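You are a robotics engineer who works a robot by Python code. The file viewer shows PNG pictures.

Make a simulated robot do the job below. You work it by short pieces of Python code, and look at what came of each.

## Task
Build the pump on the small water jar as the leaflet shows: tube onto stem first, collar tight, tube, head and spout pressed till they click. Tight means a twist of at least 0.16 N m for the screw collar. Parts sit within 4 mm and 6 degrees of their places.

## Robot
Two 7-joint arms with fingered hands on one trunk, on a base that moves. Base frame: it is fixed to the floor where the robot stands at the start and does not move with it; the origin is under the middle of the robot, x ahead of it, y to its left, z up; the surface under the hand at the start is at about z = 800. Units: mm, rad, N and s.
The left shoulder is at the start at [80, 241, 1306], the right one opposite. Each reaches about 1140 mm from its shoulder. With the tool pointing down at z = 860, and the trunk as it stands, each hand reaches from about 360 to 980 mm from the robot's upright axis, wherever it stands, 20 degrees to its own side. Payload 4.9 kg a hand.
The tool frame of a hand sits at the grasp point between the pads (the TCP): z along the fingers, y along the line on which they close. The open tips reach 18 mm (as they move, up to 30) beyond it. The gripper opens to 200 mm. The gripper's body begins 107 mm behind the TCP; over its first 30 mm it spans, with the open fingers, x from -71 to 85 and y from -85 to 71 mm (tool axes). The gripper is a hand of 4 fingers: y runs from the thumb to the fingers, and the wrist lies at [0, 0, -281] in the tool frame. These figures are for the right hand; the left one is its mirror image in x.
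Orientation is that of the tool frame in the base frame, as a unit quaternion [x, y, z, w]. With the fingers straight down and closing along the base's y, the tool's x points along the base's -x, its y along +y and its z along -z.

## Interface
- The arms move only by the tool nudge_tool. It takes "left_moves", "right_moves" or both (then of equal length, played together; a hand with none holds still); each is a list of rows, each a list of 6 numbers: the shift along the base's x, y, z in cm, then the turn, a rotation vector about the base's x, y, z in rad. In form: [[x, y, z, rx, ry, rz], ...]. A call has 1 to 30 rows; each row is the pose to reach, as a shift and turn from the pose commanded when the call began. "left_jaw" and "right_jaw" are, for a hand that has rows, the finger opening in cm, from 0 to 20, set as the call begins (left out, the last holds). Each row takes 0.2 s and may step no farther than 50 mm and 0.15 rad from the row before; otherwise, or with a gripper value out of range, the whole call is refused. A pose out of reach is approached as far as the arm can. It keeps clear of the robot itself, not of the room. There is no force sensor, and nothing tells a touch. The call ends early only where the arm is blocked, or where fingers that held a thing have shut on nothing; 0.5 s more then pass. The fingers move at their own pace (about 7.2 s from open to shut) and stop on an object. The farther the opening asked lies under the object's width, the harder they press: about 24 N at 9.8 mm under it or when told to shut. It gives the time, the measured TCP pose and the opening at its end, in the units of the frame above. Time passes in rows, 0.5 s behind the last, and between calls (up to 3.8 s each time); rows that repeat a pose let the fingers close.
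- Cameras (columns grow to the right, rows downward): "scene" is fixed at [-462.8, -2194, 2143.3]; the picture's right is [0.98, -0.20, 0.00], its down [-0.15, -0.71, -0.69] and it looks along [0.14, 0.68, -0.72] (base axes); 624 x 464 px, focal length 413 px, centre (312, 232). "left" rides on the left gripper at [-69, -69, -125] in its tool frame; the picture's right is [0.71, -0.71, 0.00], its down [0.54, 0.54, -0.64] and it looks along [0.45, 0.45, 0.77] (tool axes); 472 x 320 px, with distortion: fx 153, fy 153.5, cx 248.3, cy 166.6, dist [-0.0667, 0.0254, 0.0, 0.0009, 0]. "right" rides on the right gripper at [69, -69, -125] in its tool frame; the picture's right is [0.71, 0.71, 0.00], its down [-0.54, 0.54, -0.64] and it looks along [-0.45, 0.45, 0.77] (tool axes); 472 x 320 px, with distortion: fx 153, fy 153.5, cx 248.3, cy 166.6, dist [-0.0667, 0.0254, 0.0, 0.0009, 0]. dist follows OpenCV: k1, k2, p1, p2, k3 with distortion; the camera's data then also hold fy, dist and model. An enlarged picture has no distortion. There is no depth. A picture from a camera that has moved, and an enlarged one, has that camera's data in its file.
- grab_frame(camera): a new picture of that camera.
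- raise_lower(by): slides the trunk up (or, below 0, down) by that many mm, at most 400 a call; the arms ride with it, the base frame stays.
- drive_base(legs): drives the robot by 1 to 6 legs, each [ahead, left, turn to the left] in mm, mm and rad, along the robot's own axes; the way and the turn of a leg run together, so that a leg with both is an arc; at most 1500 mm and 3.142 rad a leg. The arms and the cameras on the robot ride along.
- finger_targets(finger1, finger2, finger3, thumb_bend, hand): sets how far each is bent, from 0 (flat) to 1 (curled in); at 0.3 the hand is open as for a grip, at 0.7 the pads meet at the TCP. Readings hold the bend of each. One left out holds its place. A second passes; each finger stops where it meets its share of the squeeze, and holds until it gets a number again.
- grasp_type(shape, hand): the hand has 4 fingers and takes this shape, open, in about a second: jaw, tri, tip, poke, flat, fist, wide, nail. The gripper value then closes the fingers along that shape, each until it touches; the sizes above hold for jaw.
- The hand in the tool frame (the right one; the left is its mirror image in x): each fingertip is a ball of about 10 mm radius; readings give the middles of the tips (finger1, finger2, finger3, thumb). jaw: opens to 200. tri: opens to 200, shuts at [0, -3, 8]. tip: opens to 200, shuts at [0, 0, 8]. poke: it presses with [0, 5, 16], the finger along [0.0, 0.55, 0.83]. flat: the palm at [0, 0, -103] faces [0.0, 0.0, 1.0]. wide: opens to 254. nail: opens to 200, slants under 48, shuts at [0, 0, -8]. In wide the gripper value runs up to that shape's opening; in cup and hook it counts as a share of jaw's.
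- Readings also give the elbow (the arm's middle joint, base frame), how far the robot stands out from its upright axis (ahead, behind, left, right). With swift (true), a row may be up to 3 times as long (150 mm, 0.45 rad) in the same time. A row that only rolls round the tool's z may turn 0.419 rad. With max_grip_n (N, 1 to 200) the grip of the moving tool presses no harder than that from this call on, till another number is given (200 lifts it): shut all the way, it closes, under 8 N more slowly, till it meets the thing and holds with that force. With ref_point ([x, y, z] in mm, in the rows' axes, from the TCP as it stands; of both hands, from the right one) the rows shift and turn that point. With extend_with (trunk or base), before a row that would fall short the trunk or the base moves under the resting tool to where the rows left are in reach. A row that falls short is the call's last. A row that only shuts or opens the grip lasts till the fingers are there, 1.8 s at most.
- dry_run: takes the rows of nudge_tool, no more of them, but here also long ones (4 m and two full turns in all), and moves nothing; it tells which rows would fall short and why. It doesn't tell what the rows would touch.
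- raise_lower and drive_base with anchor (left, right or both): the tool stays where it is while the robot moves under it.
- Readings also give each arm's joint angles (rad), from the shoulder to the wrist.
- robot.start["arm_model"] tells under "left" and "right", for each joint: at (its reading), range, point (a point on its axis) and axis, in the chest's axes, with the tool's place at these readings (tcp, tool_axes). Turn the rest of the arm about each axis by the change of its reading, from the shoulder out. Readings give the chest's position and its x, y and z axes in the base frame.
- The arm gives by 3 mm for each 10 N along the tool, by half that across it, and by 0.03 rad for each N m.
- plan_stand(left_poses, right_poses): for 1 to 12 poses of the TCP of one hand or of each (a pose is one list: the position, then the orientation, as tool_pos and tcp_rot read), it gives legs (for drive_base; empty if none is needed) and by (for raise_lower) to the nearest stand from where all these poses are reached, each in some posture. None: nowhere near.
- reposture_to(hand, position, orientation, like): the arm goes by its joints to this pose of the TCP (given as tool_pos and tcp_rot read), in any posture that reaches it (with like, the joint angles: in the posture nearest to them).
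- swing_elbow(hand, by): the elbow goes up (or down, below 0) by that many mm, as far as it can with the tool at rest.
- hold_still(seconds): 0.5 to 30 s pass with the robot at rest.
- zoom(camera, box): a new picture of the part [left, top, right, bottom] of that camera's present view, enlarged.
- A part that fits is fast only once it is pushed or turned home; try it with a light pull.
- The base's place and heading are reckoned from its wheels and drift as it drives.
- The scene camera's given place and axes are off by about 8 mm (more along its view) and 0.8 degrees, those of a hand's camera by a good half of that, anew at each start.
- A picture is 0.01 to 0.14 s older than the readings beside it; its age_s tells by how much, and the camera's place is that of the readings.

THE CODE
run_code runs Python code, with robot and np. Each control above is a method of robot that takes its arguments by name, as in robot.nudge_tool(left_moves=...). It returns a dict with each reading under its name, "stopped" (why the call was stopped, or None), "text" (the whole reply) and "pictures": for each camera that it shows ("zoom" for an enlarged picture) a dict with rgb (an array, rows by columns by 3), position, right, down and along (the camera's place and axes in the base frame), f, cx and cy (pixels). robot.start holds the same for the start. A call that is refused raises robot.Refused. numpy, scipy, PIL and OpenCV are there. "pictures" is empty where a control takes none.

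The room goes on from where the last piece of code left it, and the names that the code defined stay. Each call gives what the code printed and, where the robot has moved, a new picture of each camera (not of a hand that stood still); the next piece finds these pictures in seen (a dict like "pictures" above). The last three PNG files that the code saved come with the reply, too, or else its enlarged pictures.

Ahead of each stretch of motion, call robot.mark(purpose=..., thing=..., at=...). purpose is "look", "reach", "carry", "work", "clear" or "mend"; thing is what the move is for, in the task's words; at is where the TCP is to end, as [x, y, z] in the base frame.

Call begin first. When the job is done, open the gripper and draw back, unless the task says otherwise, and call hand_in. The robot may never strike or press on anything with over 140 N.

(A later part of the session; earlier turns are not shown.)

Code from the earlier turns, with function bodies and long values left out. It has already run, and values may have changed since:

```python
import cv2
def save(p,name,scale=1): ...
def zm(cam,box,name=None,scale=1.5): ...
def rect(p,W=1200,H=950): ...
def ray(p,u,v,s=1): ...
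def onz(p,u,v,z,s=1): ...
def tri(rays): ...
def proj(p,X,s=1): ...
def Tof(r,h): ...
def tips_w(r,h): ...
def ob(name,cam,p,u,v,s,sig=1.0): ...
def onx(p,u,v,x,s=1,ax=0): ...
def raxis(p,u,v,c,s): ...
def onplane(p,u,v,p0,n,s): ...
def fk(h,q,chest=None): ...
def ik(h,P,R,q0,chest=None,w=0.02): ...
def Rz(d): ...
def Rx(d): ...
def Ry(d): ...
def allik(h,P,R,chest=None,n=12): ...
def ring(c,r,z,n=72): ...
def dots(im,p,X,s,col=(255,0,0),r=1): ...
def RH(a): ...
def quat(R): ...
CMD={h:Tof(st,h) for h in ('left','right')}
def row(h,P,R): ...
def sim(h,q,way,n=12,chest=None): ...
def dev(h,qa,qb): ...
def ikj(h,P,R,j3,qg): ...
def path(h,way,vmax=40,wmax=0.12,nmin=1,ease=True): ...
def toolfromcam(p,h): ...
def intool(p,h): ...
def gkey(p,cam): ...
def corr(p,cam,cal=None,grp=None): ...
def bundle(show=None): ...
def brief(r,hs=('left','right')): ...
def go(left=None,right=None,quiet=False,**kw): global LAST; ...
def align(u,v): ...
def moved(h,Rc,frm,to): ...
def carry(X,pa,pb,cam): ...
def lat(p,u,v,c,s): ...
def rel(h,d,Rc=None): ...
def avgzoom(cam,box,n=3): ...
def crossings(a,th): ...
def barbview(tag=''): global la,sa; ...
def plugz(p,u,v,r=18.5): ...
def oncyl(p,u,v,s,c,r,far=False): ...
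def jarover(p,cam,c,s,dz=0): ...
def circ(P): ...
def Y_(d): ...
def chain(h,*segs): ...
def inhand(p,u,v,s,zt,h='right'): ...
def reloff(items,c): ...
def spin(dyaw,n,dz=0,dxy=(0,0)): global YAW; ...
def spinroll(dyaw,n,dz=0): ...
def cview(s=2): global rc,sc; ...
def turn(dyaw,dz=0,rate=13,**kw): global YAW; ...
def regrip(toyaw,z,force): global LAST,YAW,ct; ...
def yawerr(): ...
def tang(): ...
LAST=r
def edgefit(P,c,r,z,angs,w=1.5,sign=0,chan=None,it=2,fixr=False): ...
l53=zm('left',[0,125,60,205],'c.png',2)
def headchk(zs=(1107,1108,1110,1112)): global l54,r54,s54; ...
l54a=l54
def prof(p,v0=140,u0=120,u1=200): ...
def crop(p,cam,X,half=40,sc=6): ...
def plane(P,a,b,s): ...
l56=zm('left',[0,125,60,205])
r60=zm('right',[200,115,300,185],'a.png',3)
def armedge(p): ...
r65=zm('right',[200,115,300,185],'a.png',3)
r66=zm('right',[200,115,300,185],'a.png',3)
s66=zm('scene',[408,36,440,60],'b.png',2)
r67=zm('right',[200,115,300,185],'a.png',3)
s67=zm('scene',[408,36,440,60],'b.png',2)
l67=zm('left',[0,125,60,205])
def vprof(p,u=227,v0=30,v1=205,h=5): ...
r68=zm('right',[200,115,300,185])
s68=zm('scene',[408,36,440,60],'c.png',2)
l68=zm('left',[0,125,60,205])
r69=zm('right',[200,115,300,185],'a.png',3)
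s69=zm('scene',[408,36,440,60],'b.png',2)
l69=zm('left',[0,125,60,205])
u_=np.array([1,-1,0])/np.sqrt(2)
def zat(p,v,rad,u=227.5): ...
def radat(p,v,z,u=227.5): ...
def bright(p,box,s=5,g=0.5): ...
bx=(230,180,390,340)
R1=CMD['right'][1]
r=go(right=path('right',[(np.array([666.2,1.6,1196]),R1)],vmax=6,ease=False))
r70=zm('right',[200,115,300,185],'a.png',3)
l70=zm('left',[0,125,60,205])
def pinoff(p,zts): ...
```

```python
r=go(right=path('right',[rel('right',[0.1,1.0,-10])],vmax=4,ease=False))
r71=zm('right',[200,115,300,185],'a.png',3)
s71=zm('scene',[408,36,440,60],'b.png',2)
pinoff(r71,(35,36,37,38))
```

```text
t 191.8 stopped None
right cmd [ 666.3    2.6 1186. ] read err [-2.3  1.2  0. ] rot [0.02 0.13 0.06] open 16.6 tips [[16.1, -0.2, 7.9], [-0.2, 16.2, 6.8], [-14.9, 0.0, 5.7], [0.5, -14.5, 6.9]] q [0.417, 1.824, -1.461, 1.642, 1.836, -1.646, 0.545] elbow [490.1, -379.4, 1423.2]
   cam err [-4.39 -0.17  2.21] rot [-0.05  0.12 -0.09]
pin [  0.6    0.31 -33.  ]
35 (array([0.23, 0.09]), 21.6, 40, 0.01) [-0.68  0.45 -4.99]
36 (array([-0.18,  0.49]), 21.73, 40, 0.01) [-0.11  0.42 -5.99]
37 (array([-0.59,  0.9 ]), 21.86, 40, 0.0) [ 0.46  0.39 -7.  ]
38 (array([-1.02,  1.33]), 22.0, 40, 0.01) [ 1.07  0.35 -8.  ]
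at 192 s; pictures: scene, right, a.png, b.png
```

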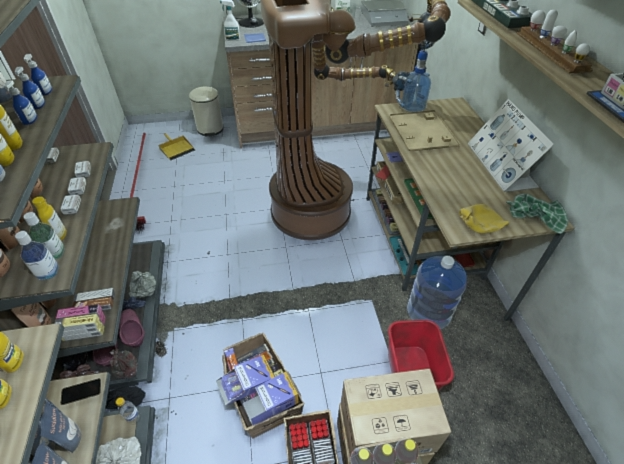

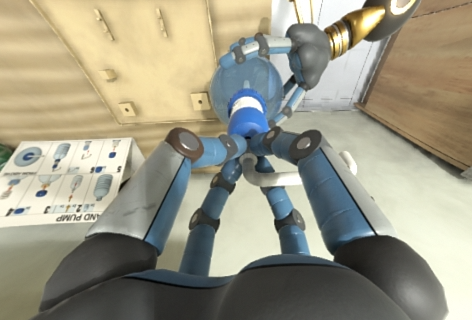

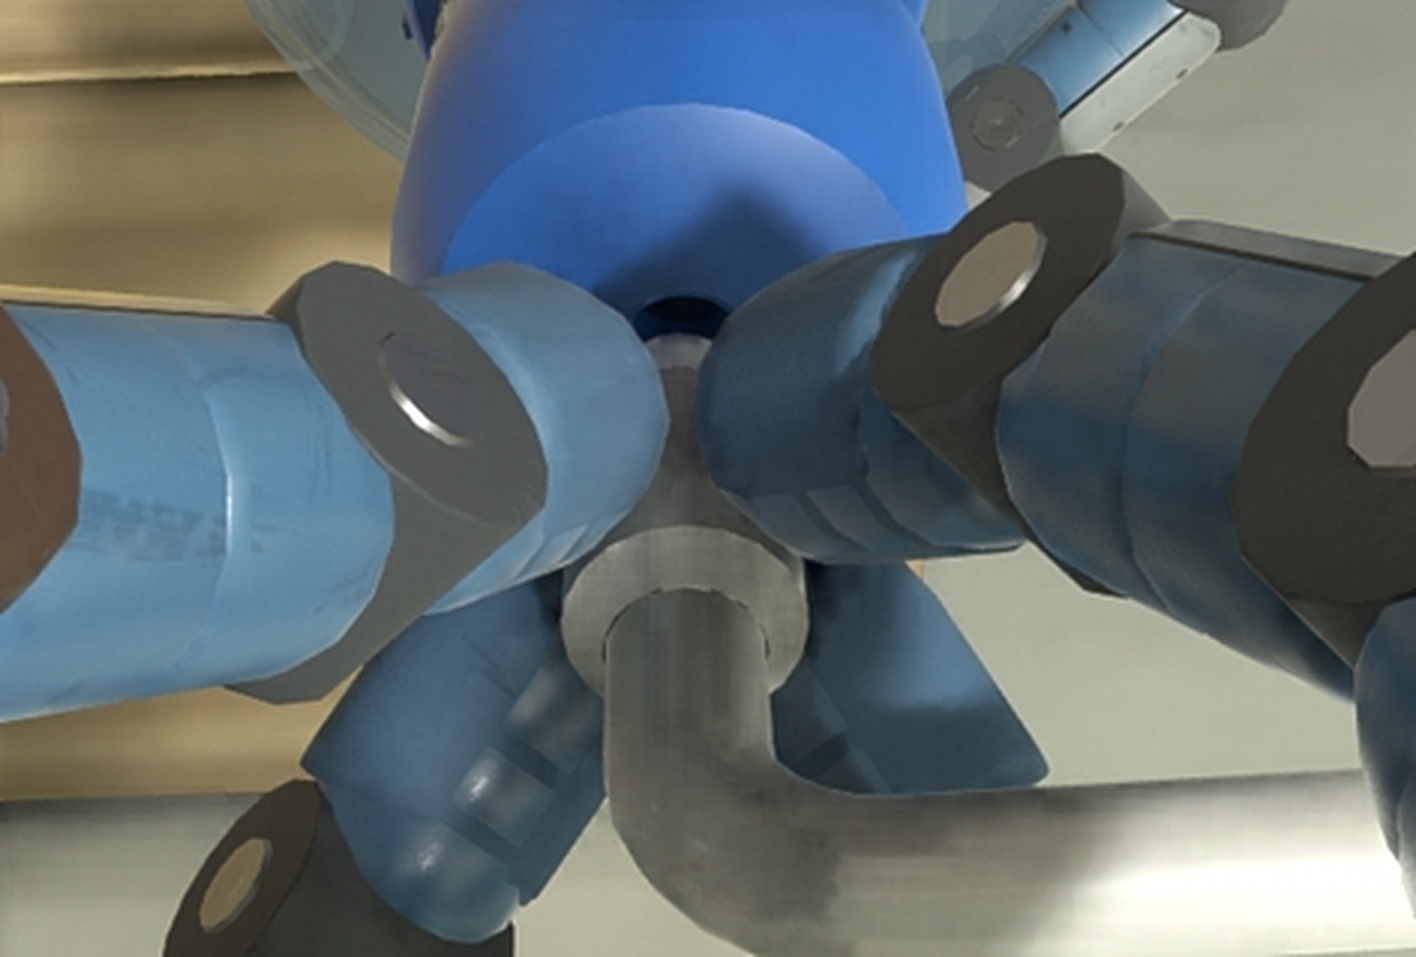

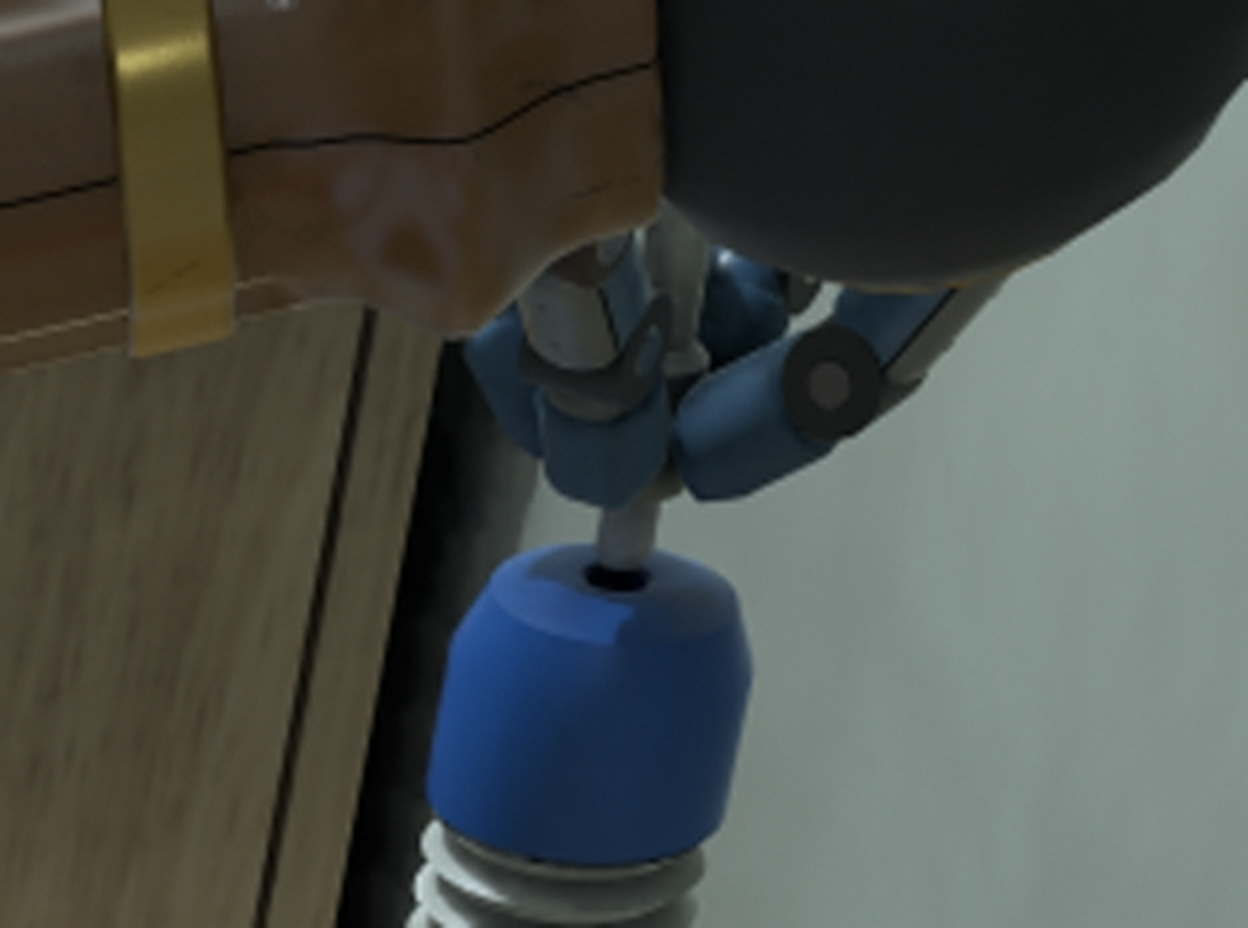

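```python
LOG=[]
def gapchk(tag=''):
    p=avgzoom('right',[200,115,300,185],2)
    def e(v0,v1):
        a=p['f32'][v0:v1,225:230].mean(1);g=np.linalg.norm(np.diff(a,axis=0),axis=1);k=int(np.clip(g.argmax(),1,len(g)-2))
        return v0+1+(np.arange(k-1,k+2)*g[k-1:k+2]).sum()/g[k-1:k+2].sum()
    vh,vb,vt=e(40,80),e(118,132),e(168,188)
    pz=LAST['right_tool_pos'][2]
    lp=prof(zm('left',[0,125,60,205]),u0=100)
    print(tag,'cmd z',round(CMD['right'][0][2],1),'read',np.array(LAST['right_tool_pos']),'v',np.round([vh,vb,vt],1),'head in tool',round(zat(p,vh,21.9)-3,2),'gap',round(zat(p,vh,21.9)-3-zat(p,vb,9),2),'arm',armedge(p),'left',lp)
    LOG.append(p);return p
p0=CMD['right'][0]+np.array([-0.3,0.35,0])
def toz(z,v=2.5): return go(right=path('right',[(np.r_[p0[:2],z],R1)],vmax=v,ease=False),quiet=True)
go(right=[(np.r_[p0[:2],z],R1) for z in (1185,1183,1181,1179,1176.5,1174,1172.5)],quiet=True);p=gapchk()
save(p,'a.png',2)
if LAST['right_tool_pos'][2]<1176:
    for z in (1170,1167.5,1164):
        toz(z);p=gapchk()
save(p,'a.png',2)
```

```text
cmd z 1172.5 read [ 664.1    3.1 1173.5] v [ 60.3 122.  175.3] head in tool 20.98 gap 2.28 arm (-3.27, 265.19) left [134.1, 150.7, 188.2]
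 cmd z 1170.0 read [ 663.3    3.6 1170.9] v [ 64.3 122.7 175.7] head in tool 19.02 gap 0.64 arm (-3.05, 265.44) left [135.1, 151.0, 188.7]
 cmd z 1167.5 read [ 663.     3.6 1169.5] v [ 66.1 123.7 177.8] head in tool 18.13 gap 0.21 arm (-3.35, 267.77) left [136.3, 151.4, 188.7]
 cmd z 1164.0 read [ 663.8    3.7 1169.3] v [ 67.  124.3 178.7] head in tool 17.72 gap 0.07 arm (-3.41, 269.01) left [137.9, 152.6, 189.6]
at 196 s; pictures: scene, right, a.png
```

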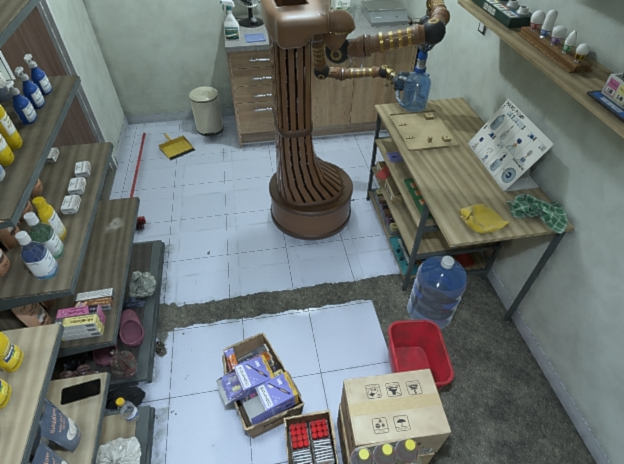

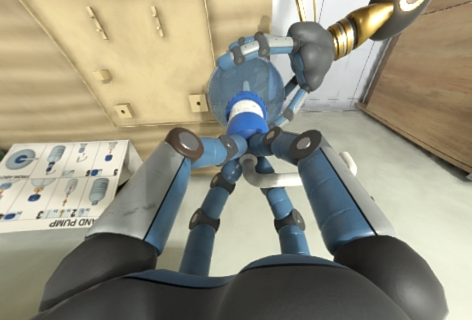

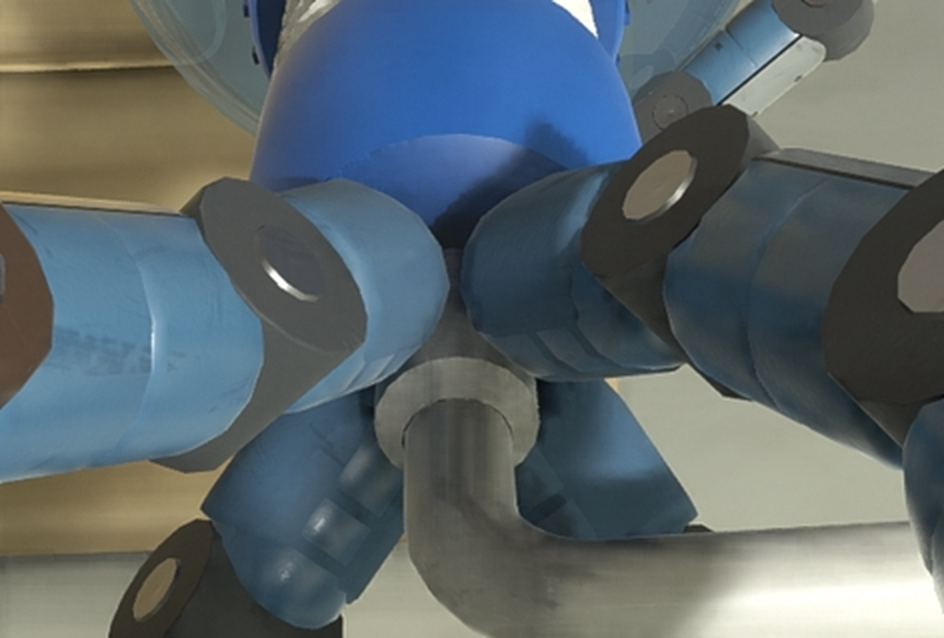

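```python
toz(1154.5,3.2);p=gapchk('press');brief(LAST,['right'])
s72=zm('scene',[408,36,440,60],'b.png',2)
toz(1170,4);p=gapchk('neutral')
toz(1171.2,2);p=gapchk('pull');save(p,'a.png',2)
```

```text
press cmd z 1154.5 read [ 663.2    3.2 1167.8] v [ 69.7 126.7 181.9] head in tool 16.41 gap -0.19 arm (-1.86, 270.14) left [139.6, 154.6, 191.3]
t 197.1 stopped None
right cmd [ 666.      2.95 1154.5 ] read err [-2.8   0.25 13.3 ] rot [ 0.08 -0.28 -0.04] open 17.7 tips [[14.1, -0.4, 6.4], [-0.2, 16.2, 6.8], [-14.9, 0.0, 5.7], [0.2, -14.6, 5.9]] q [0.417, 1.794, -1.473, 1.656, 1.799, -1.63, 0.553] elbow [495.9, -380.6, 1410.2]
   cam err [-3.28 -0.33 14.22] rot [ 0.07 -0.25 -0.01]
neutral cmd z 1170.0 read [ 662.7    4.5 1170.2] v [ 66.2 123.7 177.8] head in tool 18.12 gap 0.16 arm (-3.31, 268.14) left [135.6, 151.5, 188.8]
pull cmd z 1171.2 read [ 664.8    4.2 1169.1] v [ 65.2 122.7 176.1] head in tool 18.57 gap 0.2 arm (-3.02, 266.47) left [134.3, 151.0, 188.2]
at 199 s; pictures: scene, b.png, a.png
```

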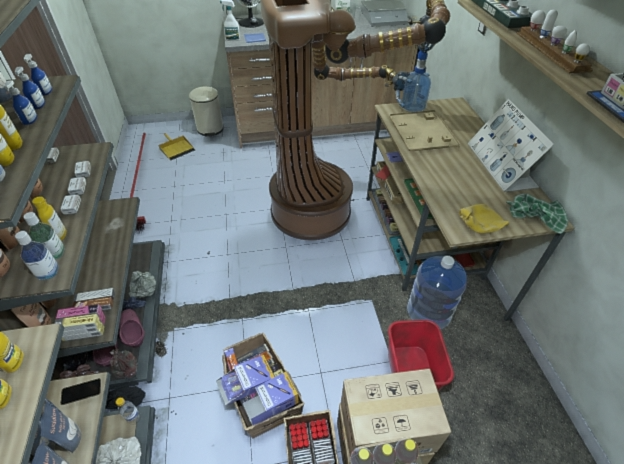

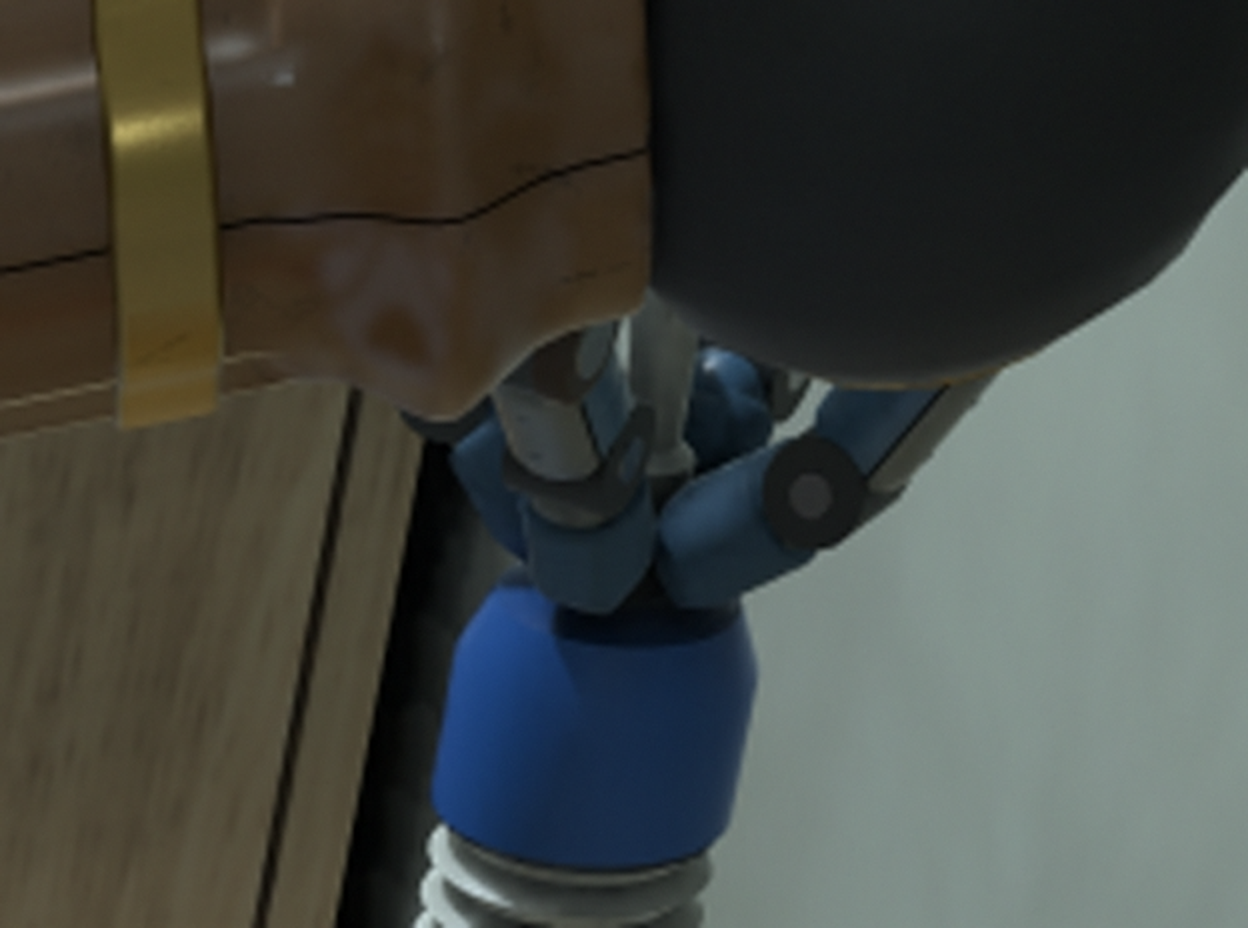

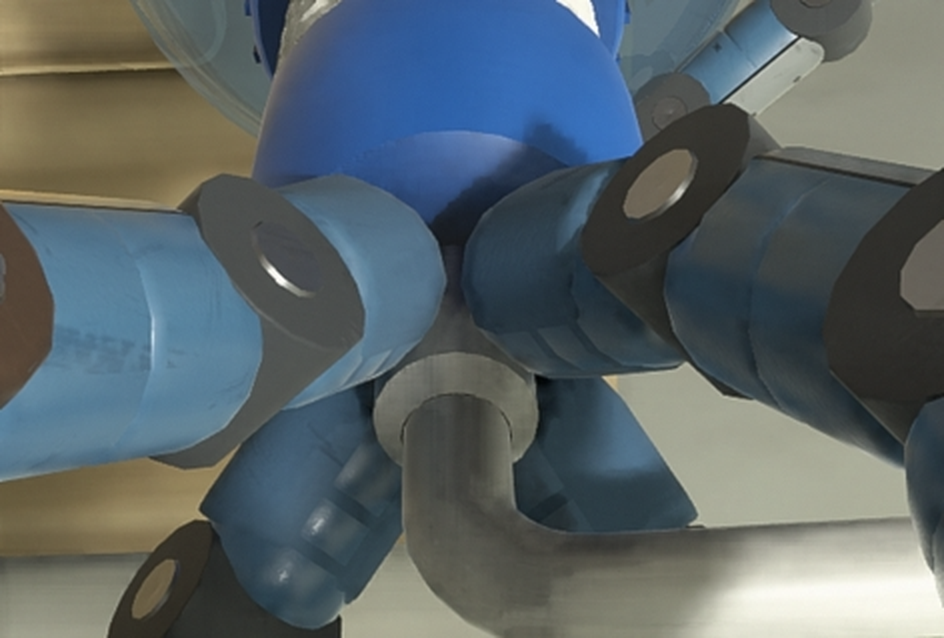

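```python
def shift(p,q,box):
    def f(x):
        a=x.get('f32',x['rgb']).astype(np.float32)[box[1]:box[3],box[0]:box[2]];a=a[...,2]-0.5*a[...,0];return cv2.GaussianBlur(a,(0,0),1)
    W=np.eye(2,3,dtype=np.float32)
    try: cc,W=cv2.findTransformECC(f(p),f(q),W,cv2.MOTION_TRANSLATION,(3,100,1e-6))
    except Exception as e: return None
    return np.round(W[:,2],2)
names=['1172.5','1170','1167.5','1164','press','neutral','pull']
for nme,p in list(zip(names,LOG))+[('r69',r69),('r71',r71),('r66',r66)]:
    print(nme,'thumb',shift(LOG[0],p,(120,105,190,180)),'f',shift(LOG[0],p,(300,65,360,125)),'tipL',shift(LOG[0],p,(205,125,226,165)),'tipR',shift(LOG[0],p,(228,125,250,165)),'bg left finger',shift(LOG[1],p,(345,2,410,40)),'tray',shift(LOG[1],p,(2,20,60,50)))
```

```text
1172.5 thumb [0. 0.] f [-0. -0.] tipL [ 0. -0.] tipR [-0. -0.] bg left finger [-1.14 -1.75] tray [ 0.44 -1.06]
1170 thumb [0.04 0.15] f [-0.1  0.2] tipL [0.41 0.29] tipR [-0.47  0.38] bg left finger [-0.  0.] tray [-0.  0.]
1167.5 thumb [0.82 1.5 ] f [-0.03  1.3 ] tipL [1.52 2.4 ] tipR [-0.79  3.44] bg left finger [0.77 0.52] tray [1.41 0.2 ]
1164 thumb [0.87 1.63] f [-0.22  1.5 ] tipL [1.54 2.56] tipR [-0.93  3.99] bg left finger [ 1.02 -0.35] tray [-1.13 -0.63]
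press thumb [1.09 2.45] f [-0.66  2.63] tipL [1.91 3.48] tipR [-2.24  5.66] bg left finger [ 1.46 -1.59] tray [-5.03 -2.43]
neutral thumb [0.2 1.2] f [0.01 1.45] tipL [0.94 2.5 ] tipR [-0.8   3.66] bg left finger [0.56 0.44] tray [0.48 0.17]
pull thumb [-0.08 -0.14] f [0.35 0.44] tipL [-0.02  0.26] tipR [-0.35  0.89] bg left finger [0.37 0.27] tray [0.75 0.39]
r69 thumb [0.37 0.39] f [ 1.46 -0.63] tipL [ 0.47 -0.02] tipR [-0.66  0.5 ] bg left finger [ 1.49 -4.87] tray [ 2.38 -3.08]
r71 thumb [0.02 0.02] f [ 1.38 -0.66] tipL [0.18 0.16] tipR [-0.4   0.59] bg left finger [ -3.64 -14.54] tray [-2.15  2.41]
r66 thumb [-0.25 -0.07] f [ 0.51 -0.53] tipL [-0.08 -0.06] tipR [-0.49 -0.02] bg left finger [-0.6  -5.45] tray [ 0.59 -3.4 ]
at 199 s; pictures: none, as the robot has not moved
```

```python
toz(1172.1,2);p=gapchk('pull2');save(p,'a.png',2)
print('thumb',shift(LOG[0],p,(120,105,190,180)),'f',shift(LOG[0],p,(300,65,360,125)),'tipL',shift(LOG[0],p,(205,125,226,165)),'tipR',shift(LOG[0],p,(228,125,250,165)),'bg left finger',shift(LOG[1],p,(345,2,410,40)))
brief(LAST)
s73=zm('scene',[408,36,440,60],'b.png',2)
```

```text
pull2 cmd z 1172.1 read [ 664.7    4.2 1169.1] v [ 65.9 123.2 176.8] head in tool 18.23 gap 0.08 arm (-3.1, 266.99) left [134.2, 150.6, 188.2]
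thumb [0.85 1.14] f [-0.09  0.99] tipL [0.86 1.82] tipR [-1.83  4.16] bg left finger [0.08 0.6 ]
t 199.8 stopped None
left cmd [663.7   8.7 912. ] read err [-1.1  0.3  3.4] rot [ 0.81  0.85 -0.11] open 198.9 tips [[-104.1, -1.2, 9.2], [0.2, 104.2, 9.5], [115.5, 5.9, 4.3], [0.2, -118.9, 0.9]] q [1.372, 0.422, -1.686, 1.791, 1.813, -0.775, -0.546] elbow [155.8, 403.9, 894.6]
   cam err [-1.82  0.24  2.93] rot [0.68 0.77 0.01]
right cmd [ 666.      2.95 1172.1 ] read err [-1.3   1.25 -3.  ] rot [ 0.02  0.13 -0.04] open 16.8 tips [[15.9, 0.8, 6.8], [-0.2, 16.2, 6.8], [-14.7, -0.6, 5.6], [-0.1, -14.9, 7.1]] q [0.417, 1.806, -1.477, 1.656, 1.817, -1.628, 0.552] elbow [495.8, -377.9, 1412.3]
   cam err [-3.14  0.84 -0.08] rot [-0.1   0.05 -0.05]
at 200 s; pictures: scene, a.png, b.png
```

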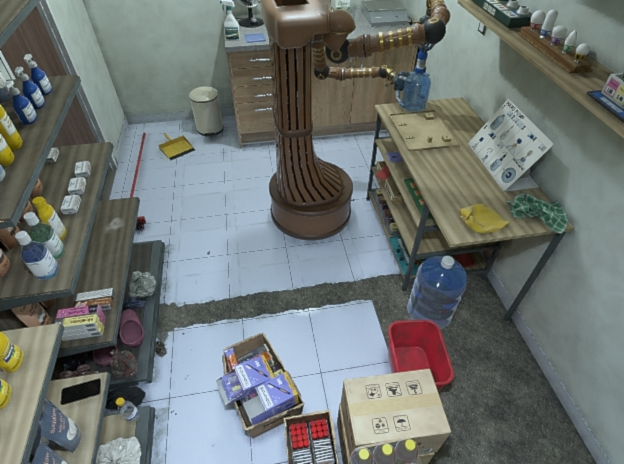

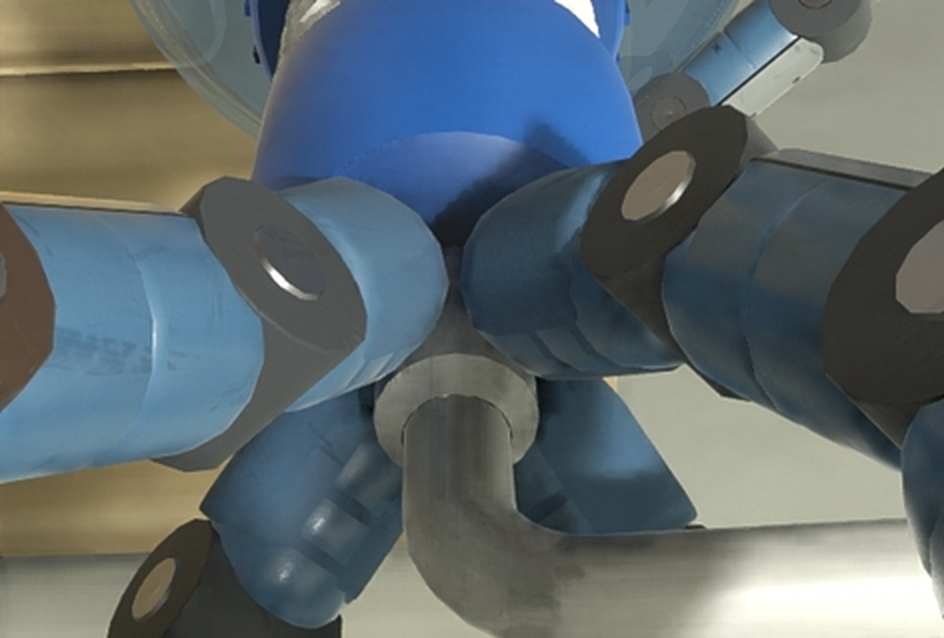

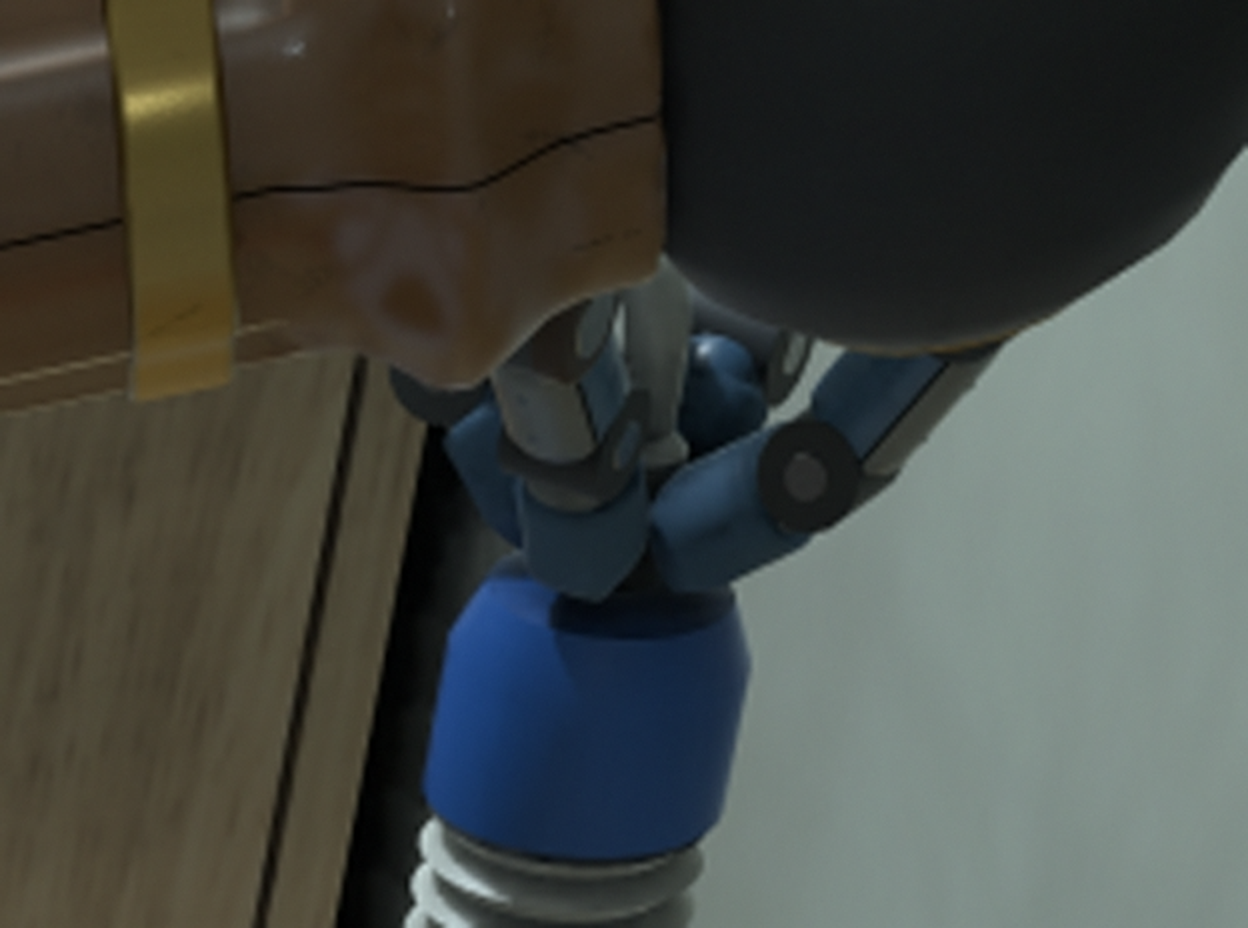

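```python
nz0=zm('right',[300,130,390,200])
robot.mark(purpose="clear",thing="spout",at=[560,-260,1230])
r=go(right=[CMD['right']],right_jaw=4.6)
p=gapchk('released');save(p,'a.png',3)
print('bg left finger',shift(LOG[1],p,(345,2,410,40)))
s74=zm('scene',[408,36,440,60],'b.png',2)
nz1=zm('right',[300,130,390,200],'c.png',2)
```

```text
t 201.5 stopped None
right cmd [ 666.      2.95 1172.1 ] read err [-2.3   2.35  0.4 ] rot [ 0.02  0.13 -0.04] open 46.1 tips [[33.3, -0.4, 7.6], [-0.6, 33.3, 8.6], [-32.9, 0.4, 8.7], [-0.1, -33.4, 7.9]] q [0.417, 1.806, -1.475, 1.655, 1.817, -1.63, 0.552] elbow [492.1, -377.3, 1417.6]
   cam err [-3.71 -0.27  0.05] rot [-0.08  0.04 -0.08]
released cmd z 1172.1 read [ 663.7    5.3 1172.5] v [ 64.  120.7 173.4] head in tool 19.18 gap -0.09 arm (-3.02, 261.8) left [136.4, 151.0, 188.1]
bg left finger [-1.16 -7.01]
at 201 s; pictures: scene, right, a.png, b.png, c.png
```

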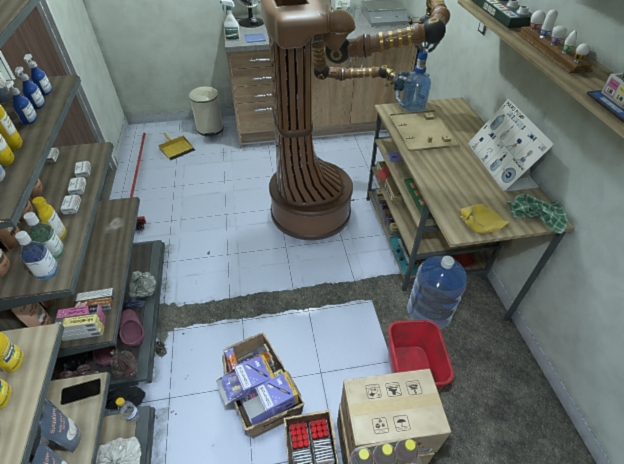

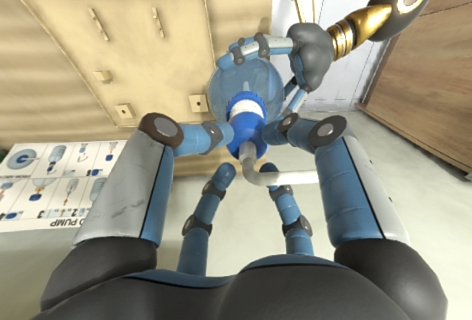

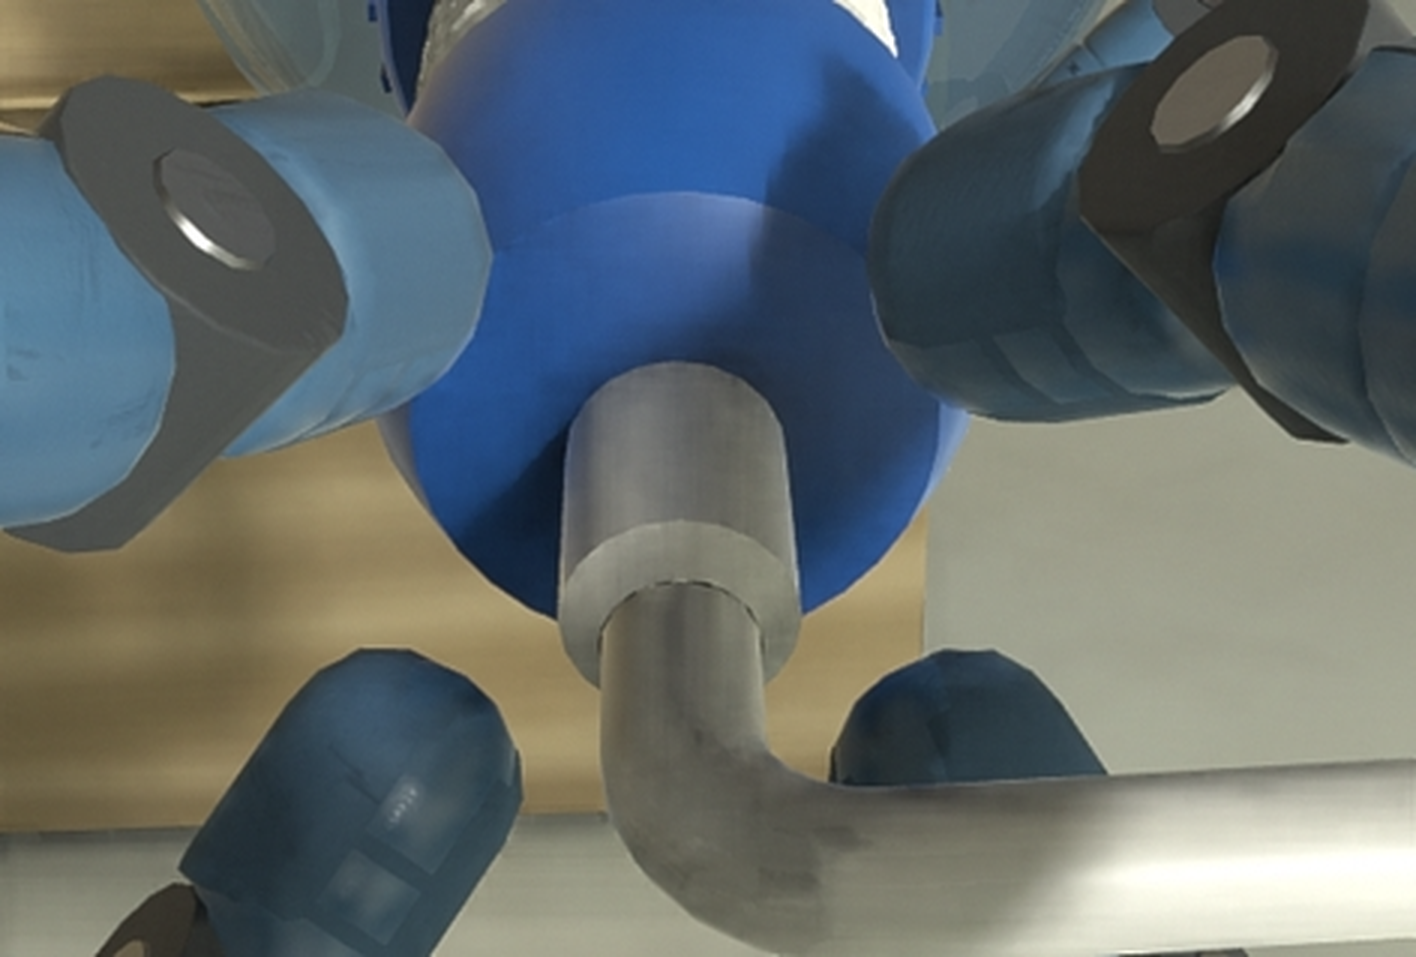

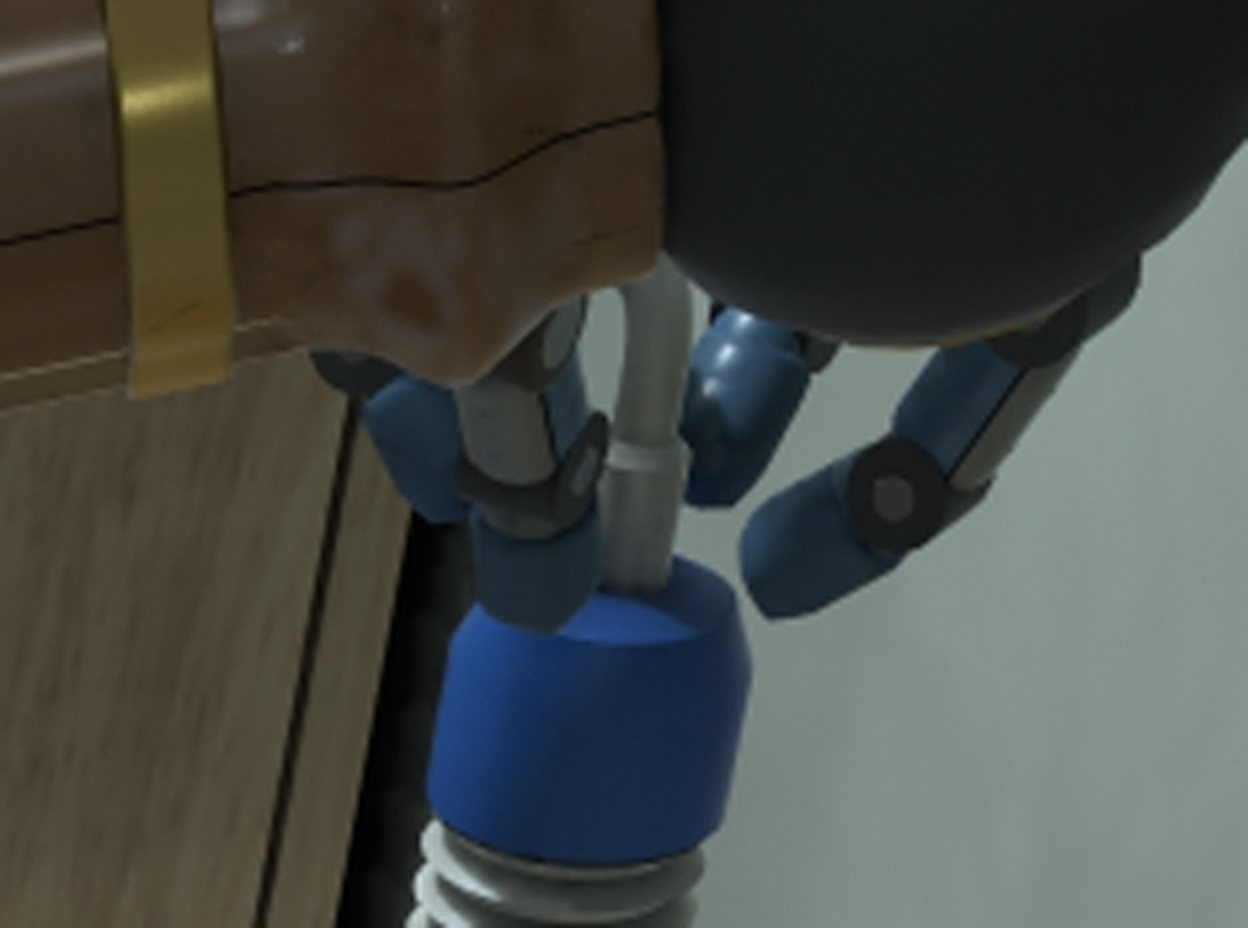

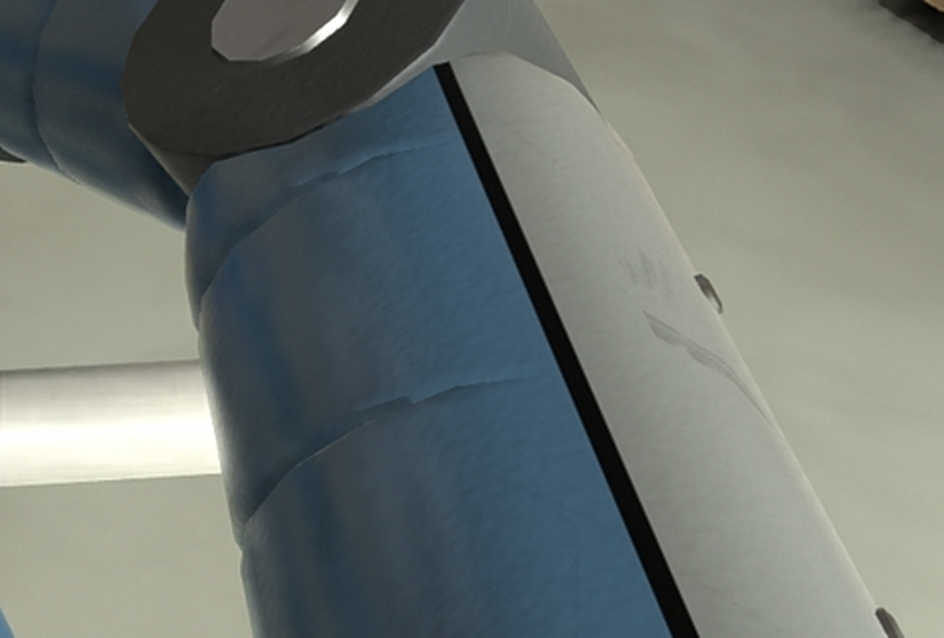

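```python
l75=avgzoom('left',[0,125,60,205],3)
def edge1(p,axis,c,a,b,w=3):
    im=p.get('f32',p['rgb']).astype(float)
    s=im[c-w:c+w,a:b].mean(0) if axis=='u' else im[a:b,c-w:c+w].mean(1)
    g=np.linalg.norm(np.diff(s,axis=0),axis=1);k=int(np.clip(g.argmax(),2,len(g)-3))
    return round(float(a+1+(np.arange(k-2,k+3)*g[k-2:k+3]**2).sum()/(g[k-2:k+3]**2).sum()),1)
def lrow(p): return dict(head=edge1(p,'u',140,125,145),rib1=edge1(p,'u',140,146,160),rib2=edge1(p,'u',140,183,196),rib4=edge1(p,'u',140,257,270),collar=edge1(p,'u',134,294,306,8),headT=edge1(p,'v',150,36,52),headB=edge1(p,'v',190,242,256),belT=edge1(p,'v',300,40,50),belB=edge1(p,'v',270,232,243))
for nme,p in [('l53',l53),('l54a press',l54a),('l54 pull',l54),('l56',l56),('l67 press',l67),('l68 press',l68),('l69',l69),('l70',l70),('now',l75)]: print(nme,lrow(p))
save(l75,'a.png',2)
```

```text
l53 {'head': 140.7, 'rib1': 150.8, 'rib2': 188.1, 'rib4': 262.3, 'collar': 299.0, 'headT': 41.9, 'headB': 249.2, 'belT': 44.8, 'belB': 238.7}
l54a press {'head': 139.8, 'rib1': 152.7, 'rib2': 189.8, 'rib4': 264.0, 'collar': 300.6, 'headT': 38.3, 'headB': 249.7, 'belT': 44.7, 'belB': 238.4}
l54 pull {'head': 138.0, 'rib1': 152.3, 'rib2': 189.8, 'rib4': 264.0, 'collar': 300.6, 'headT': 40.3, 'headB': 252.3, 'belT': 46.0, 'belB': 239.6}
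l56 {'head': 136.5, 'rib1': 150.6, 'rib2': 188.1, 'rib4': 262.2, 'collar': 299.0, 'headT': 45.7, 'headB': 252.1, 'belT': 46.0, 'belB': 240.2}
l67 press {'head': 138.5, 'rib1': 152.9, 'rib2': 190.6, 'rib4': 264.0, 'collar': 300.6, 'headT': 46.9, 'headB': 252.8, 'belT': 46.3, 'belB': 240.0}
l68 press {'head': 139.6, 'rib1': 153.8, 'rib2': 191.2, 'rib4': 264.8, 'collar': 301.3, 'headT': 47.0, 'headB': 253.0, 'belT': 46.5, 'belB': 240.1}
l69 {'head': 136.4, 'rib1': 152.2, 'rib2': 189.8, 'rib4': 263.9, 'collar': 300.6, 'headT': 46.8, 'headB': 253.0, 'belT': 47.9, 'belB': 241.6}
l70 {'head': 136.0, 'rib1': 152.1, 'rib2': 189.8, 'rib4': 263.0, 'collar': 299.8, 'headT': 47.0, 'headB': 253.3, 'belT': 47.8, 'belB': 241.6}
now {'head': 136.5, 'rib1': 151.1, 'rib2': 188.1, 'rib4': 262.2, 'collar': 299.1, 'headT': 46.9, 'headB': 253.3, 'belT': 48.2, 'belB': 242.0}
at 201 s; pictures: a.png
```

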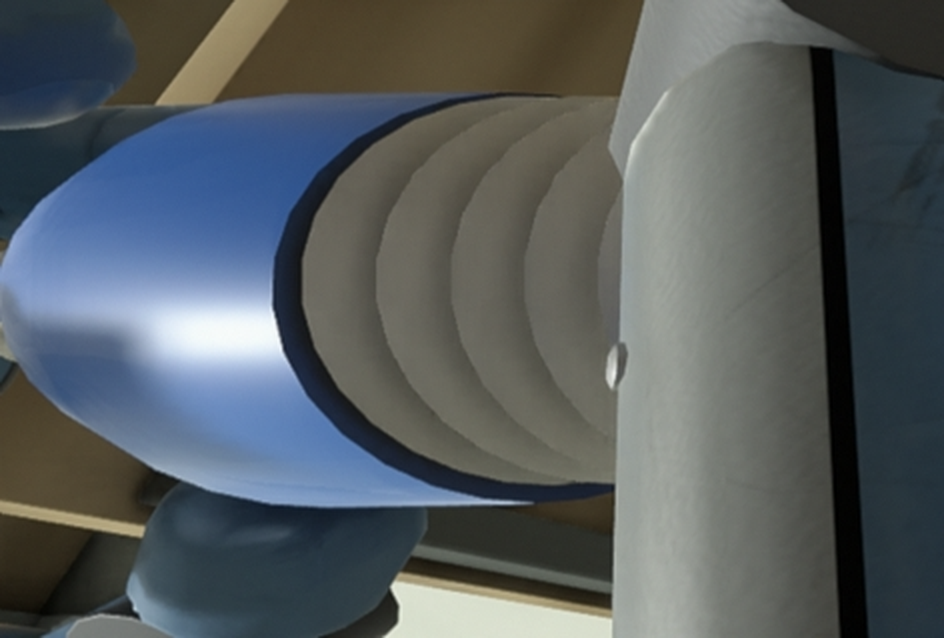

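```python
robot.mark(purpose="work",thing="spout",at=[664,4,1175])
r=go(right=[CMD['right']],right_jaw=0,max_grip_n=3)
k=0
while LAST['right_opening']>19.5 and k<3:
    r=go(right=[CMD['right']],right_jaw=0);k+=1
p=gapchk('pinched');save(p,'a.png',3)
print(lrow(avgzoom('left',[0,125,60,205],2)))
```

```text
t 203.6 stopped None
right cmd [ 666.      2.95 1172.1 ] read err [-2.3   2.35  0.7 ] rot [ 0.02  0.13 -0.04] open 10.5 tips [[16.5, 0.7, 8.4], [0.0, 16.5, 8.3], [-18.2, 0.0, 7.4], [0.3, -15.4, 9.3]] q [0.417, 1.806, -1.475, 1.655, 1.819, -1.63, 0.552] elbow [492.1, -377.3, 1417.6]
   cam err [-3.7  -0.22  0.35] rot [-0.06  0.03 -0.07]
pinched cmd z 1172.1 read [ 663.7    5.3 1172.8] v [ 64.1 121.1 173.8] head in tool 19.14 gap 0.03 arm (-3.39, 262.55) left [136.9, 151.5, 188.7]
{'head': 136.9, 'rib1': 151.4, 'rib2': 189.0, 'rib4': 262.2, 'collar': 299.9, 'headT': 47.0, 'headB': 253.3, 'belT': 48.2, 'belB': 241.9}
at 204 s; pictures: scene, right, a.png
```

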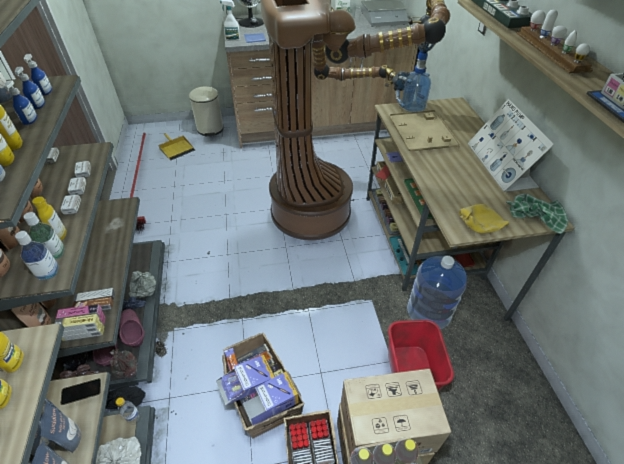

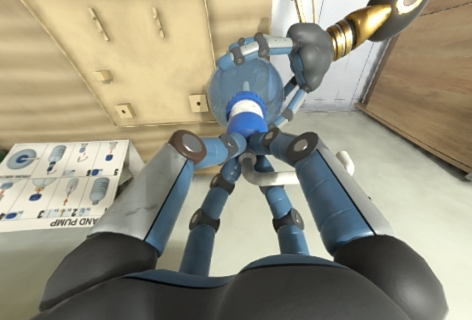

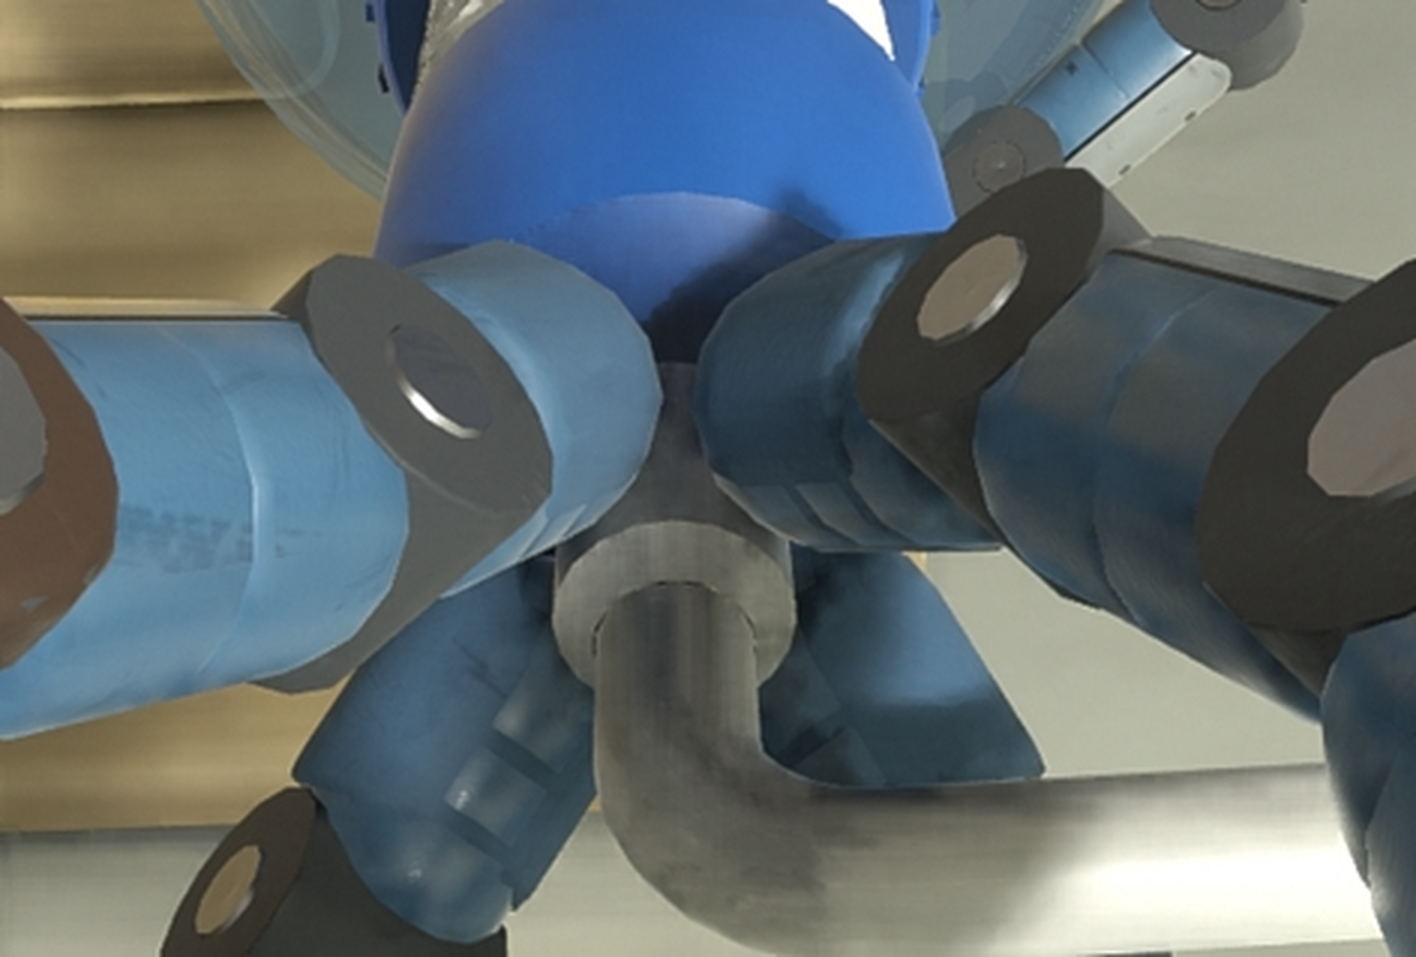

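```python
toz(1174.1,1);p=gapchk('lift2');save(p,'a.png',3)
print(lrow(avgzoom('left',[0,125,60,205],2)));print(LAST['right_opening'],LAST['right_fingertips'])
```

```text
lift2 cmd z 1174.1 read [ 664.8    4.9 1172.4] v [ 64.  120.6 173. ] head in tool 19.18 gap -0.12 arm (-3.41, 261.21) left [144.9, 155.5, 192.8]
{'head': 144.0, 'rib1': 155.4, 'rib2': 192.9, 'rib4': 266.2, 'collar': 303.0, 'headT': 48.6, 'headB': 253.0, 'belT': 48.7, 'belB': 236.8}
10.5 [[16.5, 0.7, 8.4], [0.0, 16.5, 8.3], [-18.2, 0.0, 7.4], [0.3, -15.4, 9.3]]
at 204 s; pictures: scene, a.png
```

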